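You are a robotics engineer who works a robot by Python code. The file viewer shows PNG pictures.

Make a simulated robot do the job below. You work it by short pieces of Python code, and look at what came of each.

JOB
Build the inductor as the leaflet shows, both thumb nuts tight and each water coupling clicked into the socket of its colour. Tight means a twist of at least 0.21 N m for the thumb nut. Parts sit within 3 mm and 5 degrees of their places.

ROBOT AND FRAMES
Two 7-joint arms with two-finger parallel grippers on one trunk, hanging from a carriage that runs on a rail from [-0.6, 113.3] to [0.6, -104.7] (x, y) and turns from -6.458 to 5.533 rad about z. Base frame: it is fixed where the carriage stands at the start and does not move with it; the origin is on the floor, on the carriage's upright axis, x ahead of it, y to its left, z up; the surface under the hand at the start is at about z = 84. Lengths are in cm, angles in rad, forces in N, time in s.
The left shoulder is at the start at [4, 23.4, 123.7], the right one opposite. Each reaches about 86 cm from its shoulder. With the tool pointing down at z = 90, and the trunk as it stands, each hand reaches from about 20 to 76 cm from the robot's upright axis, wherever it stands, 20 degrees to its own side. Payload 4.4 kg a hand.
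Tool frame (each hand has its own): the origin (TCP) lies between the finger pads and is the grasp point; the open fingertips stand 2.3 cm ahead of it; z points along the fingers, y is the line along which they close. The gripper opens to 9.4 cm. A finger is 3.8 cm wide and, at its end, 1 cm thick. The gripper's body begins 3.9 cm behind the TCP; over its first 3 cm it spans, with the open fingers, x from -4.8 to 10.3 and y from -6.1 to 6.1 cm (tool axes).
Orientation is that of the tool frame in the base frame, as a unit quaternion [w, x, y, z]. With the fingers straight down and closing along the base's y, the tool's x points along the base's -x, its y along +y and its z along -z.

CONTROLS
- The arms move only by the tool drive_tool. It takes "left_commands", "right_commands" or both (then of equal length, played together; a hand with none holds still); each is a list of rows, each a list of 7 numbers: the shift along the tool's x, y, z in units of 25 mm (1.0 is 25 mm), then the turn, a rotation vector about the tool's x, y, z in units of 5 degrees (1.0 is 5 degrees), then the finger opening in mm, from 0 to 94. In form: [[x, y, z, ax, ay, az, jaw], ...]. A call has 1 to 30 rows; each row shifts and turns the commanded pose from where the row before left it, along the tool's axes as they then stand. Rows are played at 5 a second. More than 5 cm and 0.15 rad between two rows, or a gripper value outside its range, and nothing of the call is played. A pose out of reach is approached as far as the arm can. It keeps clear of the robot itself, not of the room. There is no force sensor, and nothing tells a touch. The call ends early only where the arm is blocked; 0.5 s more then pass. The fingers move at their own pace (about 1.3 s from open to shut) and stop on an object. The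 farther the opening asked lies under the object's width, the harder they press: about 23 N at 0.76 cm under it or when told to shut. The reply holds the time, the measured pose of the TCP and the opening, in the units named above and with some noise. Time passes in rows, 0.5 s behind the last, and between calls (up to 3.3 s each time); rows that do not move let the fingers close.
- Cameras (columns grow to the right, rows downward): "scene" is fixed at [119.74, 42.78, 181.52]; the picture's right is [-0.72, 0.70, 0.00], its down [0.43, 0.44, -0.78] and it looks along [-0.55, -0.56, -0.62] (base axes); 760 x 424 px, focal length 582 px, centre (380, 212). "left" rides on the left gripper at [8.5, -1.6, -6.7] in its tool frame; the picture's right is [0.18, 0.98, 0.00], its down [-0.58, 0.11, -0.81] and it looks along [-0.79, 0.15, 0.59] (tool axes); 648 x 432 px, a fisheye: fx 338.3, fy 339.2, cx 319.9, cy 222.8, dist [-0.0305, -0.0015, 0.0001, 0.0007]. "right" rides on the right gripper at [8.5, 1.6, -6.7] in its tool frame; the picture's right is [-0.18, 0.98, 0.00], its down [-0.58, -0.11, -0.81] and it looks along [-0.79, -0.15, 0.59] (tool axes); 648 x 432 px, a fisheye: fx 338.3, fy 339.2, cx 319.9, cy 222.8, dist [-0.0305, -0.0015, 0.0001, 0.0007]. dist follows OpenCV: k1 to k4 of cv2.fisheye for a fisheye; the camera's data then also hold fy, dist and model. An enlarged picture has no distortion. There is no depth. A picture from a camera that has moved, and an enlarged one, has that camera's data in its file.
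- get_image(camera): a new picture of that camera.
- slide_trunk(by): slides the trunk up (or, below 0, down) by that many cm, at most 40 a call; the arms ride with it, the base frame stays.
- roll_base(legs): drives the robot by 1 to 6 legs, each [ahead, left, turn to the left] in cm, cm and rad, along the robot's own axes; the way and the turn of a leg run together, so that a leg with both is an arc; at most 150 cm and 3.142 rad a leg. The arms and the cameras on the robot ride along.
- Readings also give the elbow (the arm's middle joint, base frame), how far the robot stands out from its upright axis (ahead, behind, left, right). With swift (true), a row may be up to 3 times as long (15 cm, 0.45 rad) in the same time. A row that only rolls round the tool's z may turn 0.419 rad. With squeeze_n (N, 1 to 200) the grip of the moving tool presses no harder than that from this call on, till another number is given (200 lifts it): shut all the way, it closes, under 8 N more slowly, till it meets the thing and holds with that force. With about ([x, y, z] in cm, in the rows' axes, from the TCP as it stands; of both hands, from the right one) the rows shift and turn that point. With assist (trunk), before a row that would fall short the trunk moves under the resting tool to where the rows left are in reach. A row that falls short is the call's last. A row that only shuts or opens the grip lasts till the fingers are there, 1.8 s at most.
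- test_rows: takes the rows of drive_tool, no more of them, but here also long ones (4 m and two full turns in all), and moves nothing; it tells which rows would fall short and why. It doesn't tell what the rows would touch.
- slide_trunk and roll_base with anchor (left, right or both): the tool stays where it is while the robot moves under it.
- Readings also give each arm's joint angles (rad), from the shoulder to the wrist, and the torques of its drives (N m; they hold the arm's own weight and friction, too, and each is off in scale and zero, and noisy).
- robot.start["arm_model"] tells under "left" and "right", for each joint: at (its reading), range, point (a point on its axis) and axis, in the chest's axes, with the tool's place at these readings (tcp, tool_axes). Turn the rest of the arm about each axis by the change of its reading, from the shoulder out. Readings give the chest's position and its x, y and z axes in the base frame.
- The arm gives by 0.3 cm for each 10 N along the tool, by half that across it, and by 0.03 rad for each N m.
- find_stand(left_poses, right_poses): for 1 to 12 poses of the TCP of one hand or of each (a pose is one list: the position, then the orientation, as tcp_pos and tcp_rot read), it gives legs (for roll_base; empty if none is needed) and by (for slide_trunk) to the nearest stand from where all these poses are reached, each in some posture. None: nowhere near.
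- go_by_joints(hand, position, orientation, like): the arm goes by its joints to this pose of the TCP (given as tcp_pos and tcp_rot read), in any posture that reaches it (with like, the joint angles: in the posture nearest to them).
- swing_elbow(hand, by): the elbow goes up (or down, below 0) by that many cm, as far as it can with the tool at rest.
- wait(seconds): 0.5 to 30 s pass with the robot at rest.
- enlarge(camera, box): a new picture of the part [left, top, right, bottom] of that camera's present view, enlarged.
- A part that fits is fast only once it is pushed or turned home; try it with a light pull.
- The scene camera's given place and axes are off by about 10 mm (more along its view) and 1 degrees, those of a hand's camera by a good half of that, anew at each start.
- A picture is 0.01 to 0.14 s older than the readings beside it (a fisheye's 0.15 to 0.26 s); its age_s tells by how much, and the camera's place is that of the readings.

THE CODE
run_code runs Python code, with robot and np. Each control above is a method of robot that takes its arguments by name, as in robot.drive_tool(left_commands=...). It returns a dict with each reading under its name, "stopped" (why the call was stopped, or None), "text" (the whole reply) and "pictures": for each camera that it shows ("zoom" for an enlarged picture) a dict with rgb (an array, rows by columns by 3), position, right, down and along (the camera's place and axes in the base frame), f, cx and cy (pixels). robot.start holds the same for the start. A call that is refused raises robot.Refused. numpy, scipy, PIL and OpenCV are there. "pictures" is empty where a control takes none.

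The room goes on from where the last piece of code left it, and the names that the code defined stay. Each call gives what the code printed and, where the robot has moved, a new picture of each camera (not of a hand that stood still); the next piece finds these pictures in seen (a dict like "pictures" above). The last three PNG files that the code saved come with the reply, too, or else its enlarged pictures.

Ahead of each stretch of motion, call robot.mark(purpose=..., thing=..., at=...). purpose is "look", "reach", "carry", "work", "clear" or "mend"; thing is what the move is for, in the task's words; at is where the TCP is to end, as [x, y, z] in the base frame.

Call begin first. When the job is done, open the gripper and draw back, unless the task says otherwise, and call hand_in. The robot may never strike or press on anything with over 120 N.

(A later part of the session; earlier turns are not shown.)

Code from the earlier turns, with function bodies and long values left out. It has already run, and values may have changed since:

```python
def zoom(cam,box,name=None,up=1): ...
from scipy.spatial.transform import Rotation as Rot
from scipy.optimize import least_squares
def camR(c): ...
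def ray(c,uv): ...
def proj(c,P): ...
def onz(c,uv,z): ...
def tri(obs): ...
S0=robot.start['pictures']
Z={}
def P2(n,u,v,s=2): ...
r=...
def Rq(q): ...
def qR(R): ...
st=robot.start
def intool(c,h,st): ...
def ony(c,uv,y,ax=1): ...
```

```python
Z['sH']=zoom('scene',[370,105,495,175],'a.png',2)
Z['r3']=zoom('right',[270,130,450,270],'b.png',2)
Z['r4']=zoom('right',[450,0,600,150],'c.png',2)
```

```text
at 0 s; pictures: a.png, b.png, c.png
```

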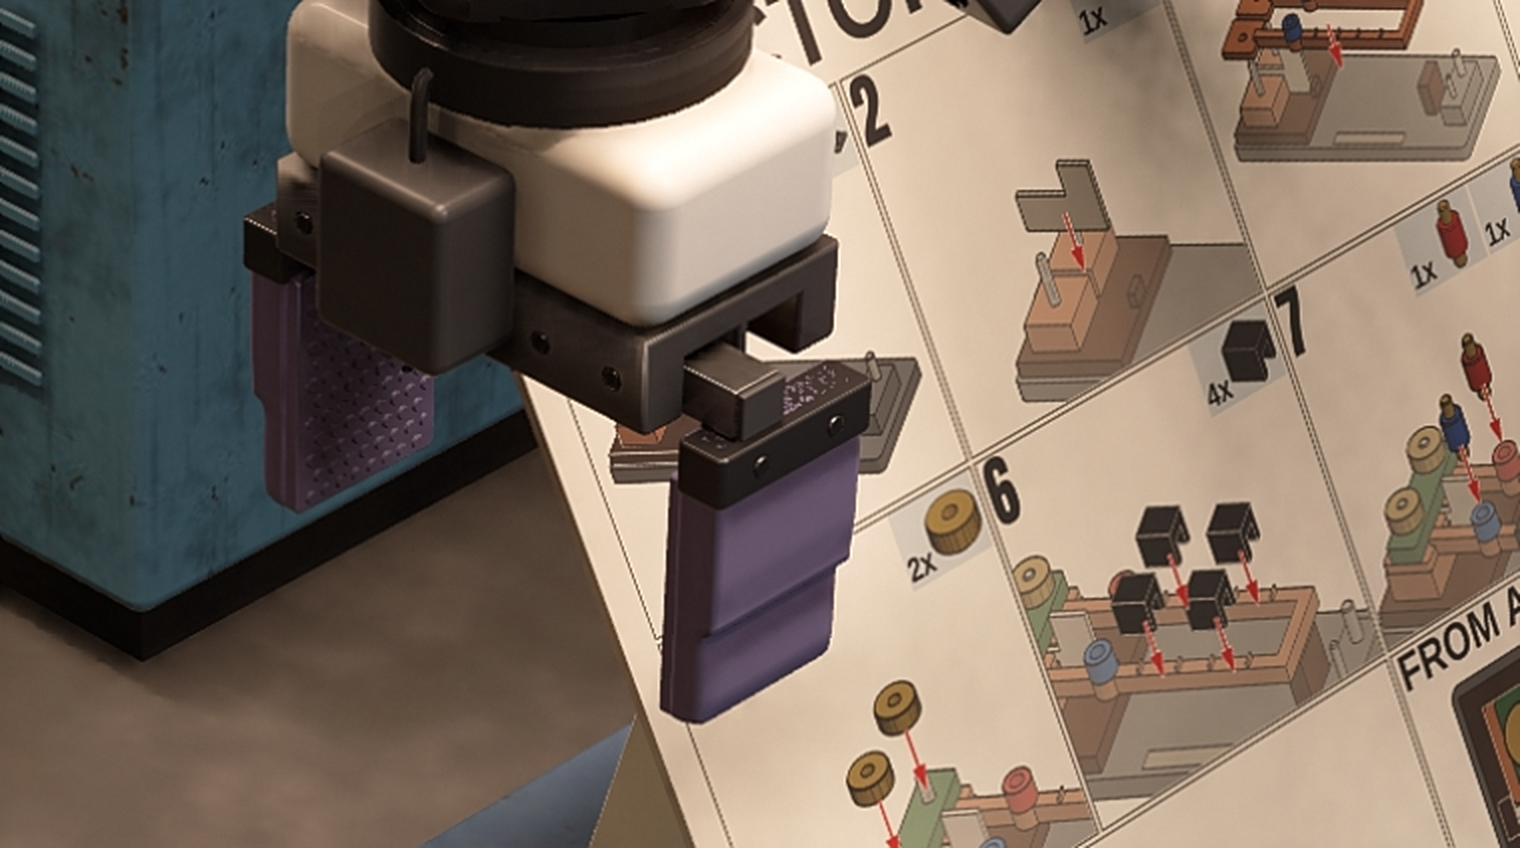

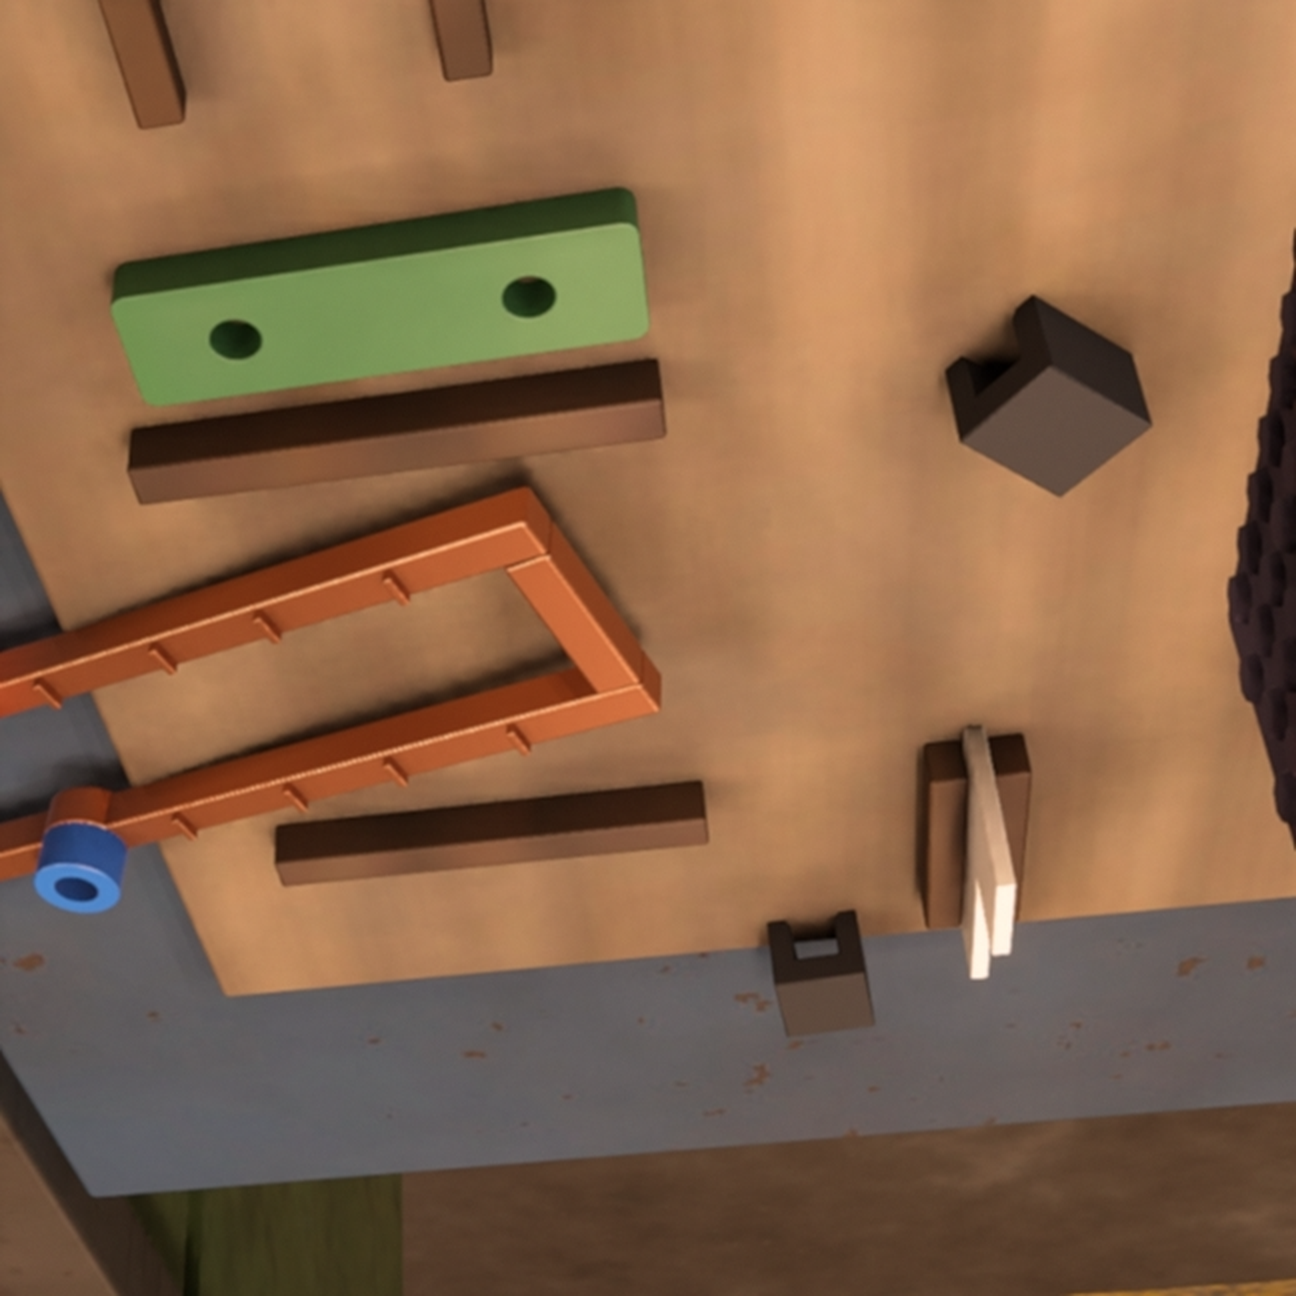

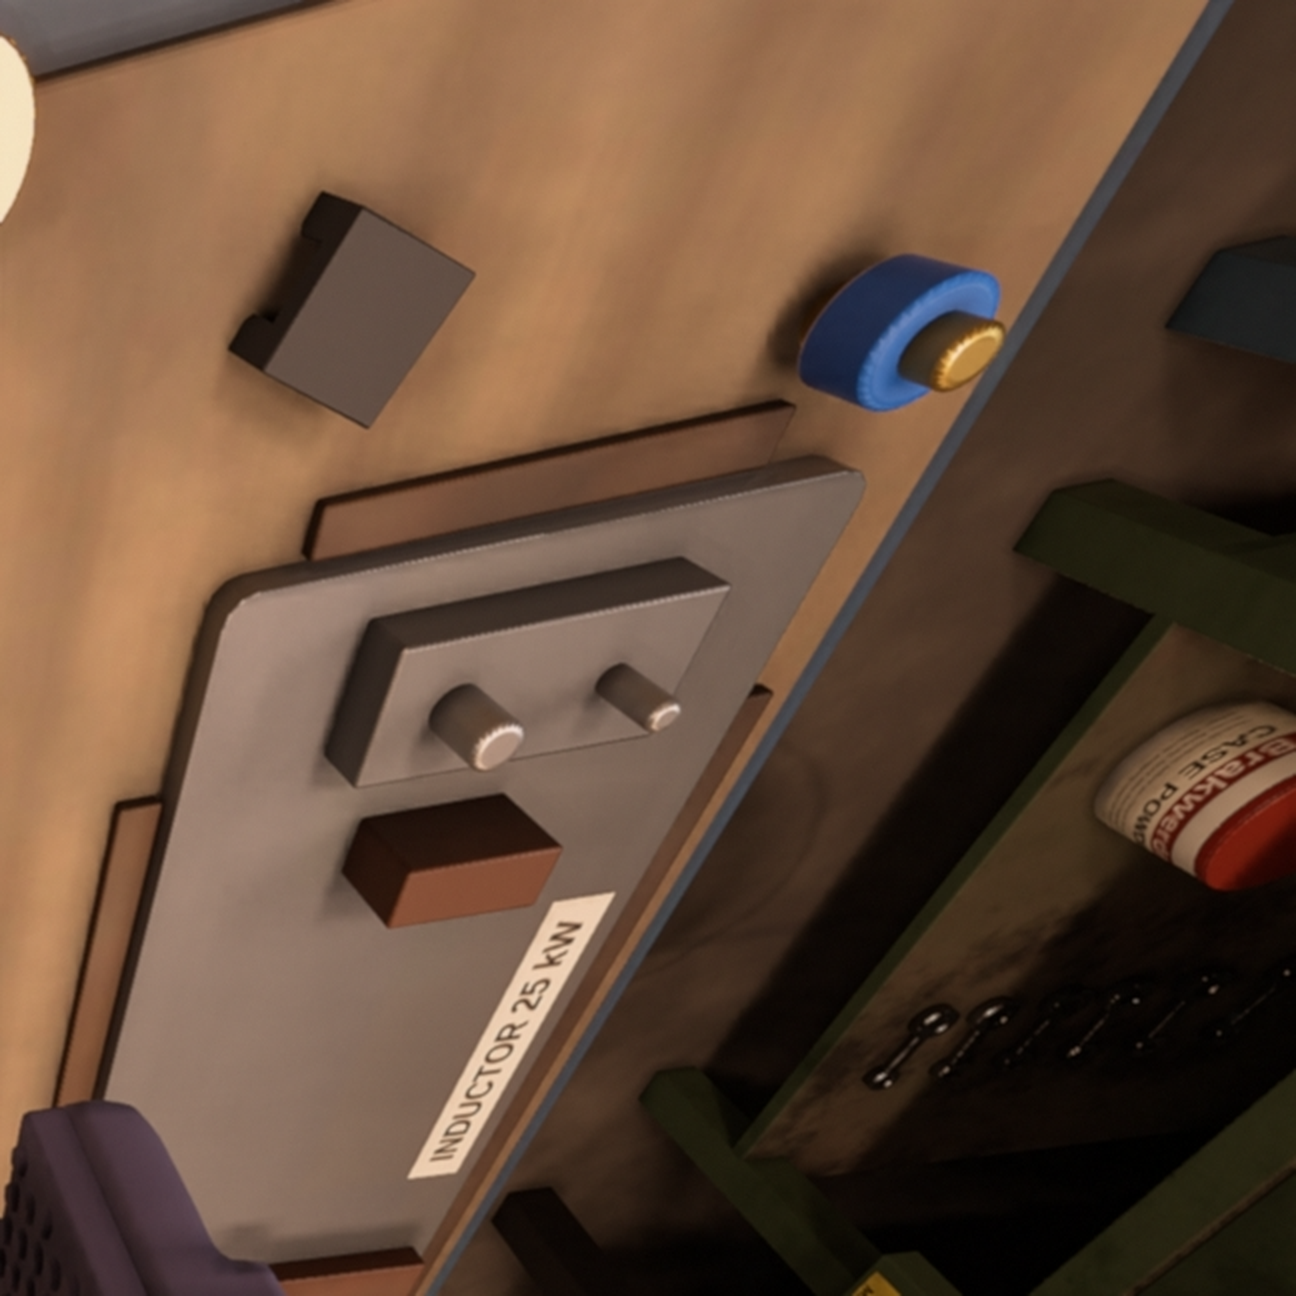

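```python
def T_(R,p):
    T=np.eye(4);T[:3,:3]=R;T[:3,3]=p;return T
def dT(x): return T_(Rot.from_rotvec(x[3:6]).as_matrix(),x[:3])
inv=np.linalg.inv
def ap(T,P): return np.asarray(P,float)@T[:3,:3].T+T[:3,3]
def orth(M):
    u,s,vt=np.linalg.svd(M);return u@vt
M0={'right':T_(orth(np.array([[-0.184,-0.581,-0.793],[0.983,-0.109,-0.148],[0,-0.807,0.591]])),[8.5,1.6,-6.7]),
    'left':T_(orth(np.array([[0.184,-0.581,-0.793],[0.983,0.109,0.148],[0,-0.807,0.591]])),[8.5,-1.6,-6.7])}
SC0=T_(camR(S0['scene']),S0['scene']['position'])
def toolT(st,h,c=None):
    T=T_(Rq(st[h+'_tcp_rot']),st[h+'_tcp_pos'])
    if c is None: return T
    T2=T_(camR(c),c['position'])@inv(M0[h])
    return T_(orth(T[:3,:3]+T2[:3,:3]),(T[:3,3]+T2[:3,3])/2)
T0={h:toolT(st,h,S0[h]) for h in ['left','right']}
def pp(T,c,P):
    q=ap(inv(T),np.atleast_2d(P));return np.c_[c['cx']+c['f']*q[:,0]/q[:,2],c['cy']+c['f']*q[:,1]/q[:,2]]
W={ # world points: name -> picks
'bigpin':[('sE',597,390),('r4',502,745)],'smallpin':[('sE',721,469),('r4',665,714)],
'nut1':[('sB',1388,331),('r1',537,236)],'nut2':[('sB',438,193),('r1',134,681)],
'brassbig':[('sB',972,387),('r1',424,588)],'brasssmall':[('sB',864,321),('r1',349,603)],
'holder1':[('sB',824,162),('r1',187,486)],'holder2':[('sB',642,277),('r1',226,632)],
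'green1':[('sB',144,542),('r3',235,339)],'green2':[('sB',319,665),('r3',529,297)],
'redsock':[('sA',645,223),('rf1',986,440,1.6)],'bluesock':[('sA',497,375),('r3',76,888)],
'tabR':[('sA',386,216),('rf1',853,445,1.6)],'tabB':[('sA',237,364),('rf1',946,520,1.6)],
'boardc1':[('sA',197,711),('r3',228,996),('l1',272,812,1.6)],
'stud1':[('sD',361,227),('l1',587,763,1.6)],'stud2':[('sD',580,394),('l1',698,782,1.6)],
'coilc1':[('sA',1117,608),('r3',657,711),('l1',243,626,1.6)],
'coilc2':[('sA',1276,416),('r3',524,523)],
'c2a':[('sC',1047,6),('r3',1051,366)],'c2b':[('sC',1159,6),('r3',1152,424)],'c2c':[('sC',1160,100),('r3',1060,496),('l1',341,531,1.6)],'c2d':[('sC',1046,100),('r3',960,441)],
'c4a':[('sE',684,210),('r4',362,208)],'c4b':[('sE',732,293),('r4',476,273)],'c4c':[('sE',630,313),('r4',369,428)],'c4d':[('sE',583,229),('r4',264,370)],
'c3a':[('sC',99,463),('r3',787,1036)],'c3b':[('sC',178,518),('r3',874,1026)],
'ped1':[('sE',484,466),('r4',357,786)],
'sup1':[('sE',440,543),('r4',390,927)],'sup2':[('sE',568,629),('r4',526,906)],'sup3':[('sE',617,594),('r4',562,848)],'sup4':[('sE',487,507),('r4',411,869)],
'lab1':[('sD',1329,125),('r4',554,902),('l1',587,103,1.6)],'lab2':[('sD',1388,167),('r4',616,892),('l1',637,119,1.6)],
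'lab3':[('sD',1058,434),('r4',457,1173),('l1',739,530,1.6)],'lab4':[('sD',998,391),('r4',408,1179),('l1',706,525,1.6)],
'br1':[('sD',490,161),('l1',504,571,1.6)],'br2':[('sD',937,496),('l1',757,622,1.6)],
'cu1':[('sD',203,352),('l1',603,772,1.6)],'cu2':[('sD',581,653),('l1',773,797,1.6)],
'ins1':[('sC',367,492),('r3',971,978)],'ins2':[('sC',552,303),('r3',1011,953),('l1',444,766,1.6)],
}
del W['cu1'];W['ins2']=W['ins2'][:2]
F=[ # finger corners: hand, sx, sy, pick
('right',1,-1,('rf1',650,185,1.6)),('right',-1,-1,('rf1',834,455,1.6)),('right',1,1,('rf2',208,238,1.6)),('right',-1,1,('rf2',160,480,1.6)),
('left',1,-1,('lf1',770,214,1.6)),('left',-1,-1,('lf1',826,462,1.6)),('left',1,1,('lf2',299,192,1.6)),('left',-1,1,('lf2',128,442,1.6)),
('left',-1,-1,('sG',515,428)),('left',-1,1,('sG',932,697)),('right',-1,-1,('sH',302,511)),('right',-1,1,('sH',661,708)),('right',1,-1,('sH',433,443))]
names=list(W)
X0=np.array([tri([P2(*o) for o in W[n]])[0] for n in names])
def unpack(x):
    C={'s':T_(Rot.from_rotvec(x[3:6]).as_matrix()@SC0[:3,:3],SC0[:3,3]+x[:3])}
    M={'right':M0['right']@dT(x[6:12]),'left':M0['left']@dT(x[12:18])}
    T={'right':T0['right']@dT(x[18:24]),'left':T0['left']@dT(x[24:30])}
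    C['r']=T['right']@M['right'];C['l']=T['left']@M['left']
    return C,M,T,x[30:33],x[33:].reshape(-1,3)
def res(x,show=False):
    C,M,T,fg,X=unpack(x);r=[]
    for n,P in zip(names,X):
        for o in W[n]:
            c,uv=P2(*o);e=(pp(C[o[0][0]],c,P)[0]-uv);r+=list(e/0.8)
            if show and np.abs(e).max()>1.2: print(n,o,e)
    for h,sx,sy,o in F:
        c,uv=P2(*o);e=pp(C[o[0][0]],c,ap(T[h],[sx*fg[0],sy*(4.7+fg[1]),fg[2]]))[0]-uv;r+=list(e/2.5)
        if show: print(h,sx,sy,o,e)
    r+=list(x[:3]/1.0)+list(x[3:6]/0.017)
    for a in (6,12): r+=list(x[a:a+3]/0.4)+list(x[a+3:a+6]/0.008)
    for a in (18,24): r+=list(x[a:a+3]/0.06)+list(x[a+3:a+6]/0.0015)
    r+=[(fg[0]-1.8)/0.1,(fg[1]-0.04)/0.03,(fg[2]-2.26)/0.04]
    return np.array(r)
x0=np.r_[np.zeros(30),1.8,0.04,2.26,X0.ravel()]
sol=least_squares(res,x0,x_scale='jac')
res(sol.x,True);print(sol.cost,len(sol.fun)-len(x0));print(sol.x[:30].reshape(5,6),sol.x[30:33])
Cb,Mb,Tb,fg,X=unpack(sol.x);PT=dict(zip(names,X))
cov=inv(sol.jac.T@sol.jac);sd=np.sqrt(np.diag(cov))
for i,n in enumerate(names): print(n,PT[n],sd[33+3*i:36+3*i])
```

```text
boardc1 ('sA', 197, 711) [ 0.722 -1.565]
boardc1 ('r3', 228, 996) [-1.442 -1.039]
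boardc1 ('l1', 272, 812, 1.6) [2.851 2.84 ]
coilc1 ('l1', 243, 626, 1.6) [-0.163  2.169]
c2a ('sC', 1047, 6) [27.296 11.668]
c2a ('r3', 1051, 366) [-19.657  15.899]
c2b ('sC', 1159, 6) [9.255 3.63 ]
c2b ('r3', 1152, 424) [-6.4    5.112]
c2c ('sC', 1160, 100) [-29.903  -6.066]
c2c ('r3', 1060, 496) [ 21.87  -11.853]
c2c ('l1', 341, 531, 1.6) [-1.576 -8.497]
c2d ('sC', 1046, 100) [-9.299 -4.192]
c2d ('r3', 960, 441) [ 7.096 -5.786]
sup2 ('sE', 568, 629) [-1.364  0.074]
lab3 ('l1', 739, 530, 1.6) [0.732 1.347]
br2 ('l1', 757, 622, 1.6) [-1.551  0.534]
right 1 -1 ('rf1', 650, 185, 1.6) [ 1.161 -0.584]
right -1 -1 ('rf1', 834, 455, 1.6) [ 0.011 -2.679]
right 1 1 ('rf2', 208, 238, 1.6) [-0.366 -0.3  ]
right -1 1 ('rf2', 160, 480, 1.6) [-0.461  1.484]
left 1 -1 ('lf1', 770, 214, 1.6) [0.753 2.097]
left -1 -1 ('lf1', 826, 462, 1.6) [-0.383  4.812]
left 1 1 ('lf2', 299, 192, 1.6) [-1.097 -3.356]
left -1 1 ('lf2', 128, 442, 1.6) [ 1.291 -1.479]
left -1 -1 ('sG', 515, 428) [1.681 0.202]
left -1 1 ('sG', 932, 697) [-1.337 -1.412]
right -1 -1 ('sH', 302, 511) [-0.143 -1.448]
right -1 1 ('sH', 661, 708) [ 0.143 -1.879]
right 1 -1 ('sH', 433, 443) [-1.04  -1.807]
2791.4565299697683 83
[[ 0.233 -0.513  0.415 -0.001 -0.008  0.007]
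 [-0.155 -0.289 -0.291  0.001  0.    -0.006]
 [ 0.398 -0.297 -0.498 -0.009 -0.005  0.006]
 [-0.036  0.009 -0.022  0.    -0.    -0.   ]
 [ 0.037 -0.007  0.024 -0.001 -0.     0.001]] [1.812 0.089 2.261]
bigpin [ 39.307 -16.387  90.046] [0.103 0.08  0.096]
smallpin [ 39.279 -13.406  90.004] [0.105 0.082 0.099]
nut1 [ 29.429 -27.626  86.422] [0.113 0.09  0.123]
nut2 [ 40.508 -44.927  86.375] [0.119 0.112 0.134]
brassbig [ 38.19  -31.37   87.817] [0.111 0.09  0.111]
brasssmall [ 38.232 -34.414  87.775] [0.111 0.093 0.114]
holder1 [ 33.618 -40.067  86.165] [0.116 0.102 0.129]
holder2 [ 39.169 -40.028  86.166] [0.117 0.104 0.126]
green1 [ 52.167 -41.253  85.962] [0.118 0.102 0.13 ]
green2 [ 52.105 -36.021  85.986] [0.117 0.095 0.121]
redsock [ 61.88  -50.075  86.814] [0.128 0.126 0.17 ]
bluesock [ 66.835 -48.272  87.007] [0.132 0.127 0.179]
tabR [ 64.203 -56.215  84.5  ] [0.139 0.145 0.194]
tabB [ 69.111 -54.449  84.666] [0.143 0.147 0.204]
boardc1 [ 75.286 -46.752  84.836] [0.148 0.14  0.206]
stud1 [ 63.565 -17.533  91.949] [0.11  0.089 0.128]
stud2 [ 63.556 -12.273  92.003] [0.112 0.086 0.123]
coilc1 [ 62.328 -34.643  87.199] [0.123 0.102 0.141]
coilc2 [ 56.597 -36.68   87.021] [0.118 0.098 0.13 ]
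c2a [ 55.437 -27.793  86.527] [0.119 0.09  0.116]
c2b [ 55.131 -25.93   88.094] [0.115 0.086 0.11 ]
c2c [ 56.975 -26.193  87.146] [0.117 0.09  0.116]
c2d [ 57.051 -28.24   85.598] [0.123 0.094 0.122]
c4a [ 31.266 -20.666  86.893] [0.11  0.087 0.113]
c4b [ 32.479 -18.386  86.891] [0.111 0.087 0.112]
c4c [ 34.395 -19.422  86.894] [0.111 0.086 0.108]
c4d [ 33.157 -21.678  86.916] [0.11  0.085 0.11 ]
c3a [ 76.625 -32.324  86.795] [0.145 0.122 0.184]
c3b [ 76.412 -30.178  86.864] [0.145 0.119 0.18 ]
ped1 [ 40.706 -17.827  87.999] [0.11  0.083 0.099]
sup1 [ 43.734 -16.396  89.007] [0.109 0.082 0.096]
sup2 [ 43.752 -13.344  88.939] [0.111 0.084 0.098]
sup3 [ 42.414 -13.261  88.982] [0.11  0.084 0.098]
sup4 [ 42.345 -16.45   88.969] [0.108 0.082 0.096]
lab1 [ 45.481 -10.733  86.284] [0.121 0.091 0.105]
lab2 [45.471 -9.319 86.269] [0.122 0.091 0.106]
lab3 [54.531 -9.279 86.258] [0.125 0.091 0.109]
lab4 [ 54.573 -10.677  86.263] [0.124 0.09  0.109]
br1 [ 57.676 -20.344  87.012] [0.12  0.094 0.125]
br2 [57.62  -9.36  86.997] [0.124 0.091 0.118]
cu2 [ 65.541 -10.212  88.838] [0.128 0.094 0.132]
ins1 [ 73.757 -27.94   87.31 ] [0.14  0.113 0.167]
ins2 [ 69.478 -27.577  89.385] [0.128 0.102 0.15 ]
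at 0 s; pictures: none, as the robot has not moved
```

```python
W['c2a']=[('sC',1047,6),('r3',960,441)];W['c2b']=[('sC',1159,6),('r3',1051,366)];W['c2c']=[('sC',1160,100),('r3',1152,424)];W['c2d']=[('sC',1046,100),('r3',1060,496),('l1',341,531,1.6)]
W['leafBL']=[('sB',1333,291),('r1',422,150)]
names=list(W)
X0=np.array([tri([P2(*o) for o in W[n]])[0] for n in names])
x0=np.r_[np.zeros(30),1.8,0.04,2.26,X0.ravel()]
sol=least_squares(res,x0,x_scale='jac',loss='soft_l1',f_scale=1.5)
res(sol.x,True);print(sol.cost,len(sol.fun)-len(x0));print(sol.x[:30].reshape(5,6),sol.x[30:33])
Cb,Mb,Tb,fg,X=unpack(sol.x);PT=dict(zip(names,X))
for i,n in enumerate(names): print(n,PT[n])
def rayT(T,c,uv):
    d=np.array([(uv[0]-c['cx'])/c['f'],(uv[1]-c['cy'])/c['f'],1]);d=T[:3,:3]@d;return T[:3,3],d/np.linalg.norm(d)
def onp(o,val,ax=2,T=None):
    c,uv=P2(*o);p,d=rayT(Cb[o[0][0]] if T is None else T,c,uv);return p+d*(val-p[ax])/d[ax]
print('leaf BR',onp(('sL',899,515),84.2),'foot',onp(('sL',285,650),84.2))
```

```text
boardc1 ('l1', 272, 812, 1.6) [1.388 0.613]
sup2 ('sE', 568, 629) [-1.662  0.053]
br2 ('l1', 757, 622, 1.6) [-1.881  0.362]
cu2 ('l1', 773, 797, 1.6) [-1.341  0.337]
right 1 -1 ('rf1', 650, 185, 1.6) [ 0.522 -0.398]
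right -1 -1 ('rf1', 834, 455, 1.6) [-0.491 -2.369]
right 1 1 ('rf2', 208, 238, 1.6) [0.153 0.179]
right -1 1 ('rf2', 160, 480, 1.6) [-0.082  2.077]
left 1 -1 ('lf1', 770, 214, 1.6) [1.361 0.301]
left -1 -1 ('lf1', 826, 462, 1.6) [-0.795  3.925]
left 1 1 ('lf2', 299, 192, 1.6) [-1.531 -2.455]
left -1 1 ('lf2', 128, 442, 1.6) [ 0.701 -0.143]
left -1 -1 ('sG', 515, 428) [1.992 0.377]
left -1 1 ('sG', 932, 697) [ 0.178 -0.853]
right -1 -1 ('sH', 302, 511) [-0.148 -0.514]
right -1 1 ('sH', 661, 708) [ 0.328 -1.251]
right 1 -1 ('sH', 433, 443) [-0.901 -0.669]
26.841715671287158 84
[[-0.052 -0.524 -0.378 -0.004 -0.005  0.009]
 [-0.144 -0.299 -0.244  0.002 -0.    -0.007]
 [ 0.388 -0.221 -0.465 -0.003 -0.003  0.003]
 [-0.01   0.008  0.004  0.001  0.    -0.   ]
 [ 0.01  -0.006 -0.006 -0.     0.     0.001]] [1.807 0.079 2.259]
bigpin [ 39.224 -16.502  90.1  ]
smallpin [ 39.199 -13.537  90.052]
nut1 [ 29.397 -27.706  86.56 ]
nut2 [ 40.427 -44.927  86.512]
brassbig [ 38.114 -31.427  87.922]
brasssmall [ 38.157 -34.458  87.887]
holder1 [ 33.569 -40.086  86.318]
holder2 [ 39.092 -40.049  86.299]
green1 [ 52.027 -41.252  86.056]
green2 [ 51.964 -36.043  86.073]
redsock [ 61.705 -50.034  86.899]
bluesock [ 66.639 -48.232  87.078]
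tabR [ 64.019 -56.151  84.605]
tabB [ 68.904 -54.388  84.758]
boardc1 [ 75.104 -46.666  84.922]
stud1 [ 63.511 -17.463  92.148]
stud2 [ 63.492 -12.243  92.178]
coilc1 [ 62.216 -34.634  87.263]
coilc2 [ 56.439 -36.695  87.093]
c2a [ 55.849 -28.788  86.946]
c2b [ 54.277 -27.288  86.949]
c2c [ 56.023 -25.429  86.915]
c2d [ 57.601 -26.93   86.923]
c4a [ 31.223 -20.782  87.002]
c4b [ 32.429 -18.509  86.99 ]
c4c [ 34.335 -19.538  86.99 ]
c4d [ 33.103 -21.784  87.022]
c3a [ 76.382 -32.335  86.825]
c3b [ 76.17  -30.198  86.891]
ped1 [ 40.614 -17.94   88.066]
sup1 [ 43.632 -16.51   89.058]
sup2 [ 43.657 -13.476  88.987]
sup3 [ 42.319 -13.391  89.03 ]
sup4 [ 42.249 -16.565  89.023]
lab1 [ 45.415 -10.858  86.354]
lab2 [45.402 -9.448 86.336]
lab3 [54.434 -9.38  86.331]
lab4 [ 54.477 -10.771  86.337]
br1 [ 57.634 -20.301  87.243]
br2 [57.546 -9.413 87.166]
cu2 [ 65.441 -10.217  89.007]
ins1 [ 73.527 -27.972  87.336]
ins2 [ 69.271 -27.613  89.405]
leafBL [ 27.266 -30.893  84.525]
leaf BR [-15.203 -31.258  84.2  ] foot [ 27.188 -50.176  84.2  ]
at 0 s; pictures: none, as the robot has not moved
```

```python
a=onp(('sL',505,780),27.3,0);b=onp(('sL',372,410),27.3,0);print(a,b)
d=(b-a)/np.linalg.norm(b-a);n=np.cross(d,[1,0,0]);print(d,np.degrees(np.arctan2(-d[1],d[2])))
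def onplane(o,p0,n):
    c,uv=P2(*o);p,dd=rayT(Cb['s'],c,uv);return p+dd*((p0-p)@n)/(dd@n)
for o in [('sL',452,254),('sL',645,165),('sL',805,200),('sL',899,515)]: print(onplane(o,a,n))
AM=st['arm_model']
def chestT(s): return T_(orth(np.array(s['chest axes']).T),s['chest position'])
def fk(h,q,Tc=np.eye(4)):
    m=AM[h];T=np.eye(4);pts=[]
    for i in range(7):
        ax=np.array(m['axis'][i]);ax=ax/np.linalg.norm(ax);p=np.array(m['point'][i]);pts.append(ap(Tc@T,p))
        R=Rot.from_rotvec(ax*(q[i]-m['at'][i])).as_matrix();T=T@T_(R,p-R@p)
    return Tc@T@T_(orth(np.array(m['tool_axes']).T),m['tcp']),np.array(pts)
for h in ['left','right']:
    T,pts=fk(h,st[h+'_joint angles'],chestT(st));print(T,pts)
print(onp(('r2',528,55,1.6),88.0),onp(('r4',970,353),89.0))
r=robot.test_rows(right_commands=[[-13.5,3.2,6,0,0,0,30]]);print(r)
```

```text
[ 27.3   -30.905  84.576] [ 27.3   -43.008 105.622]
[ 0.    -0.499  0.867] 29.902462679752027
[ 17.315 -46.095 110.989]
[ -0.958 -45.942 110.723]
[-14.807 -42.473 104.691]
[-14.609 -30.934  84.627]
[[ -1.      0.001   0.     56.864]
 [  0.001   1.      0.001   6.088]
 [ -0.      0.001  -1.    113.172]
 [  0.      0.      0.      1.   ]] [[  4.     16.09  123.74 ]
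 [  4.     23.38  123.74 ]
 [ 14.494  26.422 121.106]
 [ 40.07   30.944 116.371]
 [ 47.353  23.709 119.946]
 [ 56.857   6.073 129.372]
 [ 56.859   6.078 123.872]]
[[ -1.     -0.001   0.001  34.682]
 [ -0.001   1.     -0.    -35.701]
 [ -0.001  -0.     -1.    109.916]
 [  0.      0.      0.      1.   ]] [[  4.    -16.19  123.74 ]
 [  4.    -23.49  123.74 ]
 [  6.132 -34.148 120.924]
 [ 14.128 -58.623 115.081]
 [ 22.426 -52.532 118.585]
 [ 34.669 -35.702 126.116]
 [ 34.68  -35.705 120.616]]
[ 23.153 -19.962  88.   ] [ 34.518 -10.878  89.   ]
{'stopped': None, 'text': 'every row is in reach', 'every row is in reach': '', 'pictures': {}}
at 0 s; pictures: scene
```

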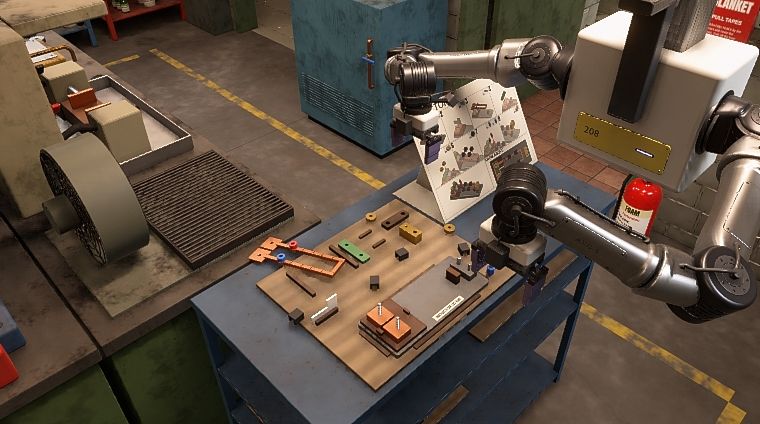

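```python
def vert(o_top,o_bot,zb):
    B=onp(o_bot,zb);c,uv=P2(*o_top);p,d=rayT(Cb[o_top[0][0]],c,uv)
    t=((B[:2]-p[:2])@d[:2])/(d[:2]@d[:2]);return p+t*d
def down(o_bot,P):
    c,uv=P2(*o_bot);p,d=rayT(Cb[o_bot[0][0]],c,uv)
    t=((P[:2]-p[:2])@d[:2])/(d[:2]@d[:2]);return p+t*d
def pr(n,z,*pts):
    print(n,*[np.round(onp(o,z),2) for o in pts])
print('c2 bottom',down(('sC',1160,165),PT['c2c']),down(('sC',1049,167),PT['c2d']))
print('c4 bottom',down(('sE',624,379),PT['c4c']),'c3 bottom',down(('sC',189,587),PT['c3b']))
print('sup bottom',down(('sE',561,729),PT['sup2']),'cu bottom',down(('sD',580,719),PT['cu2']),'br bottom',down(('sD',935,535),PT['br2']))
pr('cu A',89.0,('sD',203,352),('sD',376,488),('sD',541,366));pr('cu B',89.0,('sD',398,510),('sD',581,653),('sD',746,521))
pr('brown',87.2,('sD',122,431),('sD',572,792),('sD',937,496),('sD',490,161))
pr('stop near',87.9,('sD',646,288),('sD',670,271),('sD',732,319),('sD',708,338));print(down(('sD',709,367),onp(('sD',708,338),87.9)))
pr('stop far',87.9,('sD',318,539),('sD',350,513),('sD',412,561),('sD',381,588));print(down(('sD',382,619),onp(('sD',381,588),87.9)))
pr('ped',88.06,('sE',484,466),('sE',727,622),('r4',404,651),('r4',729,585),('r4',357,786));print(down(('sE',722,686),onp(('sE',727,622),88.06)))
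pr('plate',86.33,('sE',482,367),('sE',968,685),('sD',92,465),('sD',585,856))
pr('green',86.06,('sB',32,527),('sB',127,465),('sB',438,688),('sB',343,749))
pr('rail',86.06,('sA',1076,254),('sA',1111,232),('sA',1442,478),('sA',1407,502));print(down(('sA',1409,537),onp(('sA',1407,502),86.06)))
pr('brass',87.9,('sB',774,322),('sB',861,264),('sB',1063,388),('sB',975,448));print(down(('sB',972,549),onp(('sB',975,448),87.9)))
pr('c1',86.95,('sB',726,623),('sB',832,571),('sB',897,631),('sB',789,682))
pr('c3',86.87,('sC',99,463),('sC',201,380),('sC',283,438),('sC',178,518))
pr('ins top',89.4,('sC',540,292),('sC',651,215),('sC',663,226),('sC',552,303));pr('ins low',87.33,('sC',366,492),('sC',379,504),('sC',560,377));print(down(('sC',389,586),onp(('sC',379,504),87.33)))
pr('nut2',86.52,('sB',372,195),('sB',505,195),('sB',418,193),('sB',459,193))
print('blue',tri([(dict(Z['sG'],position=Cb['s'][:3,3],right=Cb['s'][:3,0],down=Cb['s'][:3,1],along=Cb['s'][:3,2]),P2('sG',656,372)[1]),(dict(Z['r4'],position=Cb['r'][:3,3],right=Cb['r'][:3,0],down=Cb['r'][:3,1],along=Cb['r'][:3,2]),P2('r4',932,341)[1])]))
print('chest',onp(('sL',985,425),9.4,0),onp(('sL',1500,640),9.4,0))
for uv in [(383,158),(300,118),(452,85),(560,85),(625,215)]:
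    p,d=rayT(Cb['s'],S0['scene'],uv);print(uv,p-d*p[2]/d[2])
```

```text
c2 bottom [ 56.019 -25.425  85.106] [ 57.594 -26.924  85.072]
c4 bottom [ 34.317 -19.514  85.222] c3 bottom [ 76.157 -30.191  84.994]
sup bottom [ 43.584 -13.376  86.402] cu bottom [ 65.443 -10.22   87.327] br bottom [57.548 -9.415 86.166]
cu A [ 65.48 -19.38  89.  ] [ 65.43 -15.12  89.  ] [ 61.52 -15.11  89.  ]
cu B [ 65.49 -14.52  89.  ] [ 65.43 -10.23  89.  ] [ 61.46 -10.28  89.  ]
brown [ 66.65 -20.23  87.2 ] [66.53 -9.32 87.2 ] [57.57 -9.41 87.2 ] [ 57.61 -20.32  87.2 ]
stop near [ 58.22 -15.79  87.9 ] [ 57.64 -15.77  87.9 ] [ 57.66 -14.24  87.9 ] [ 58.28 -14.22  87.9 ]
[ 58.252 -14.196  87.151]
stop far [ 66.26 -15.68  87.9 ] [ 65.48 -15.72  87.9 ] [ 65.45 -14.23  87.9 ] [ 66.23 -14.18  87.9 ]
[ 66.219 -14.169  87.098]
ped [ 40.64 -17.97  88.06] [ 40.58 -12.06  88.06] [ 37.95 -17.97  88.06] [ 37.87 -12.09  88.06] [ 40.61 -17.91  88.06]
[ 40.553 -12.012  86.392]
plate [ 37.05 -20.98  86.33] [37.17 -8.85 86.33] [ 67.06 -20.6   86.33] [66.81 -8.72 86.33]
green [ 53.36 -43.18  86.06] [ 50.71 -43.28  86.06] [ 50.72 -33.92  86.06] [ 53.25 -33.93  86.06]
rail [ 55.5  -43.99  86.06] [ 54.56 -44.01  86.06] [ 54.58 -33.97  86.06] [ 55.52 -33.94  86.06]
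[ 55.515 -33.939  85.119]
brass [ 39.52 -35.72  87.9 ] [ 36.89 -35.78  87.9 ] [ 36.79 -30.13  87.9 ] [ 39.43 -30.09  87.9 ]
[ 39.413 -30.077  85.178]
c1 [ 45.98 -30.61  86.95] [ 43.38 -30.23  86.95] [ 43.72 -28.09  86.95] [ 46.31 -28.54  86.95]
c3 [ 76.4  -32.29  86.87] [ 73.81 -32.61  86.87] [ 73.6  -30.42  86.87] [ 76.16 -30.22  86.87]
ins top [ 69.25 -27.99  89.4 ] [ 66.54 -28.05  89.4 ] [ 66.56 -27.68  89.4 ] [ 69.27 -27.63  89.4 ]
ins low [ 73.54 -27.98  87.33] [ 73.54 -27.59  87.33] [ 69.21 -27.67  87.33]
[ 73.54  -27.586  85.082]
nut2 [ 41.49 -45.86  86.52] [ 39.45 -43.87  86.52] [ 40.74 -45.22  86.52] [ 40.11 -44.61  86.52]
blue (array([ 34.563, -10.766,  87.945]), [np.float64(0.0058686695990383), np.float64(0.00586866959904104)])
chest [  9.4   -13.757 109.716] [  9.4    14.864 110.138]
(383, 158) [ -72.72  -158.153    0.   ]
(300, 118) [ -67.204 -227.735    0.   ]
(452, 85) [-170.44  -190.955    0.   ]
(560, 85) [-223.291 -138.99     0.   ]
(625, 215) [-122.733  -37.387    0.   ]
at 0 s; pictures: none, as the robot has not moved
```

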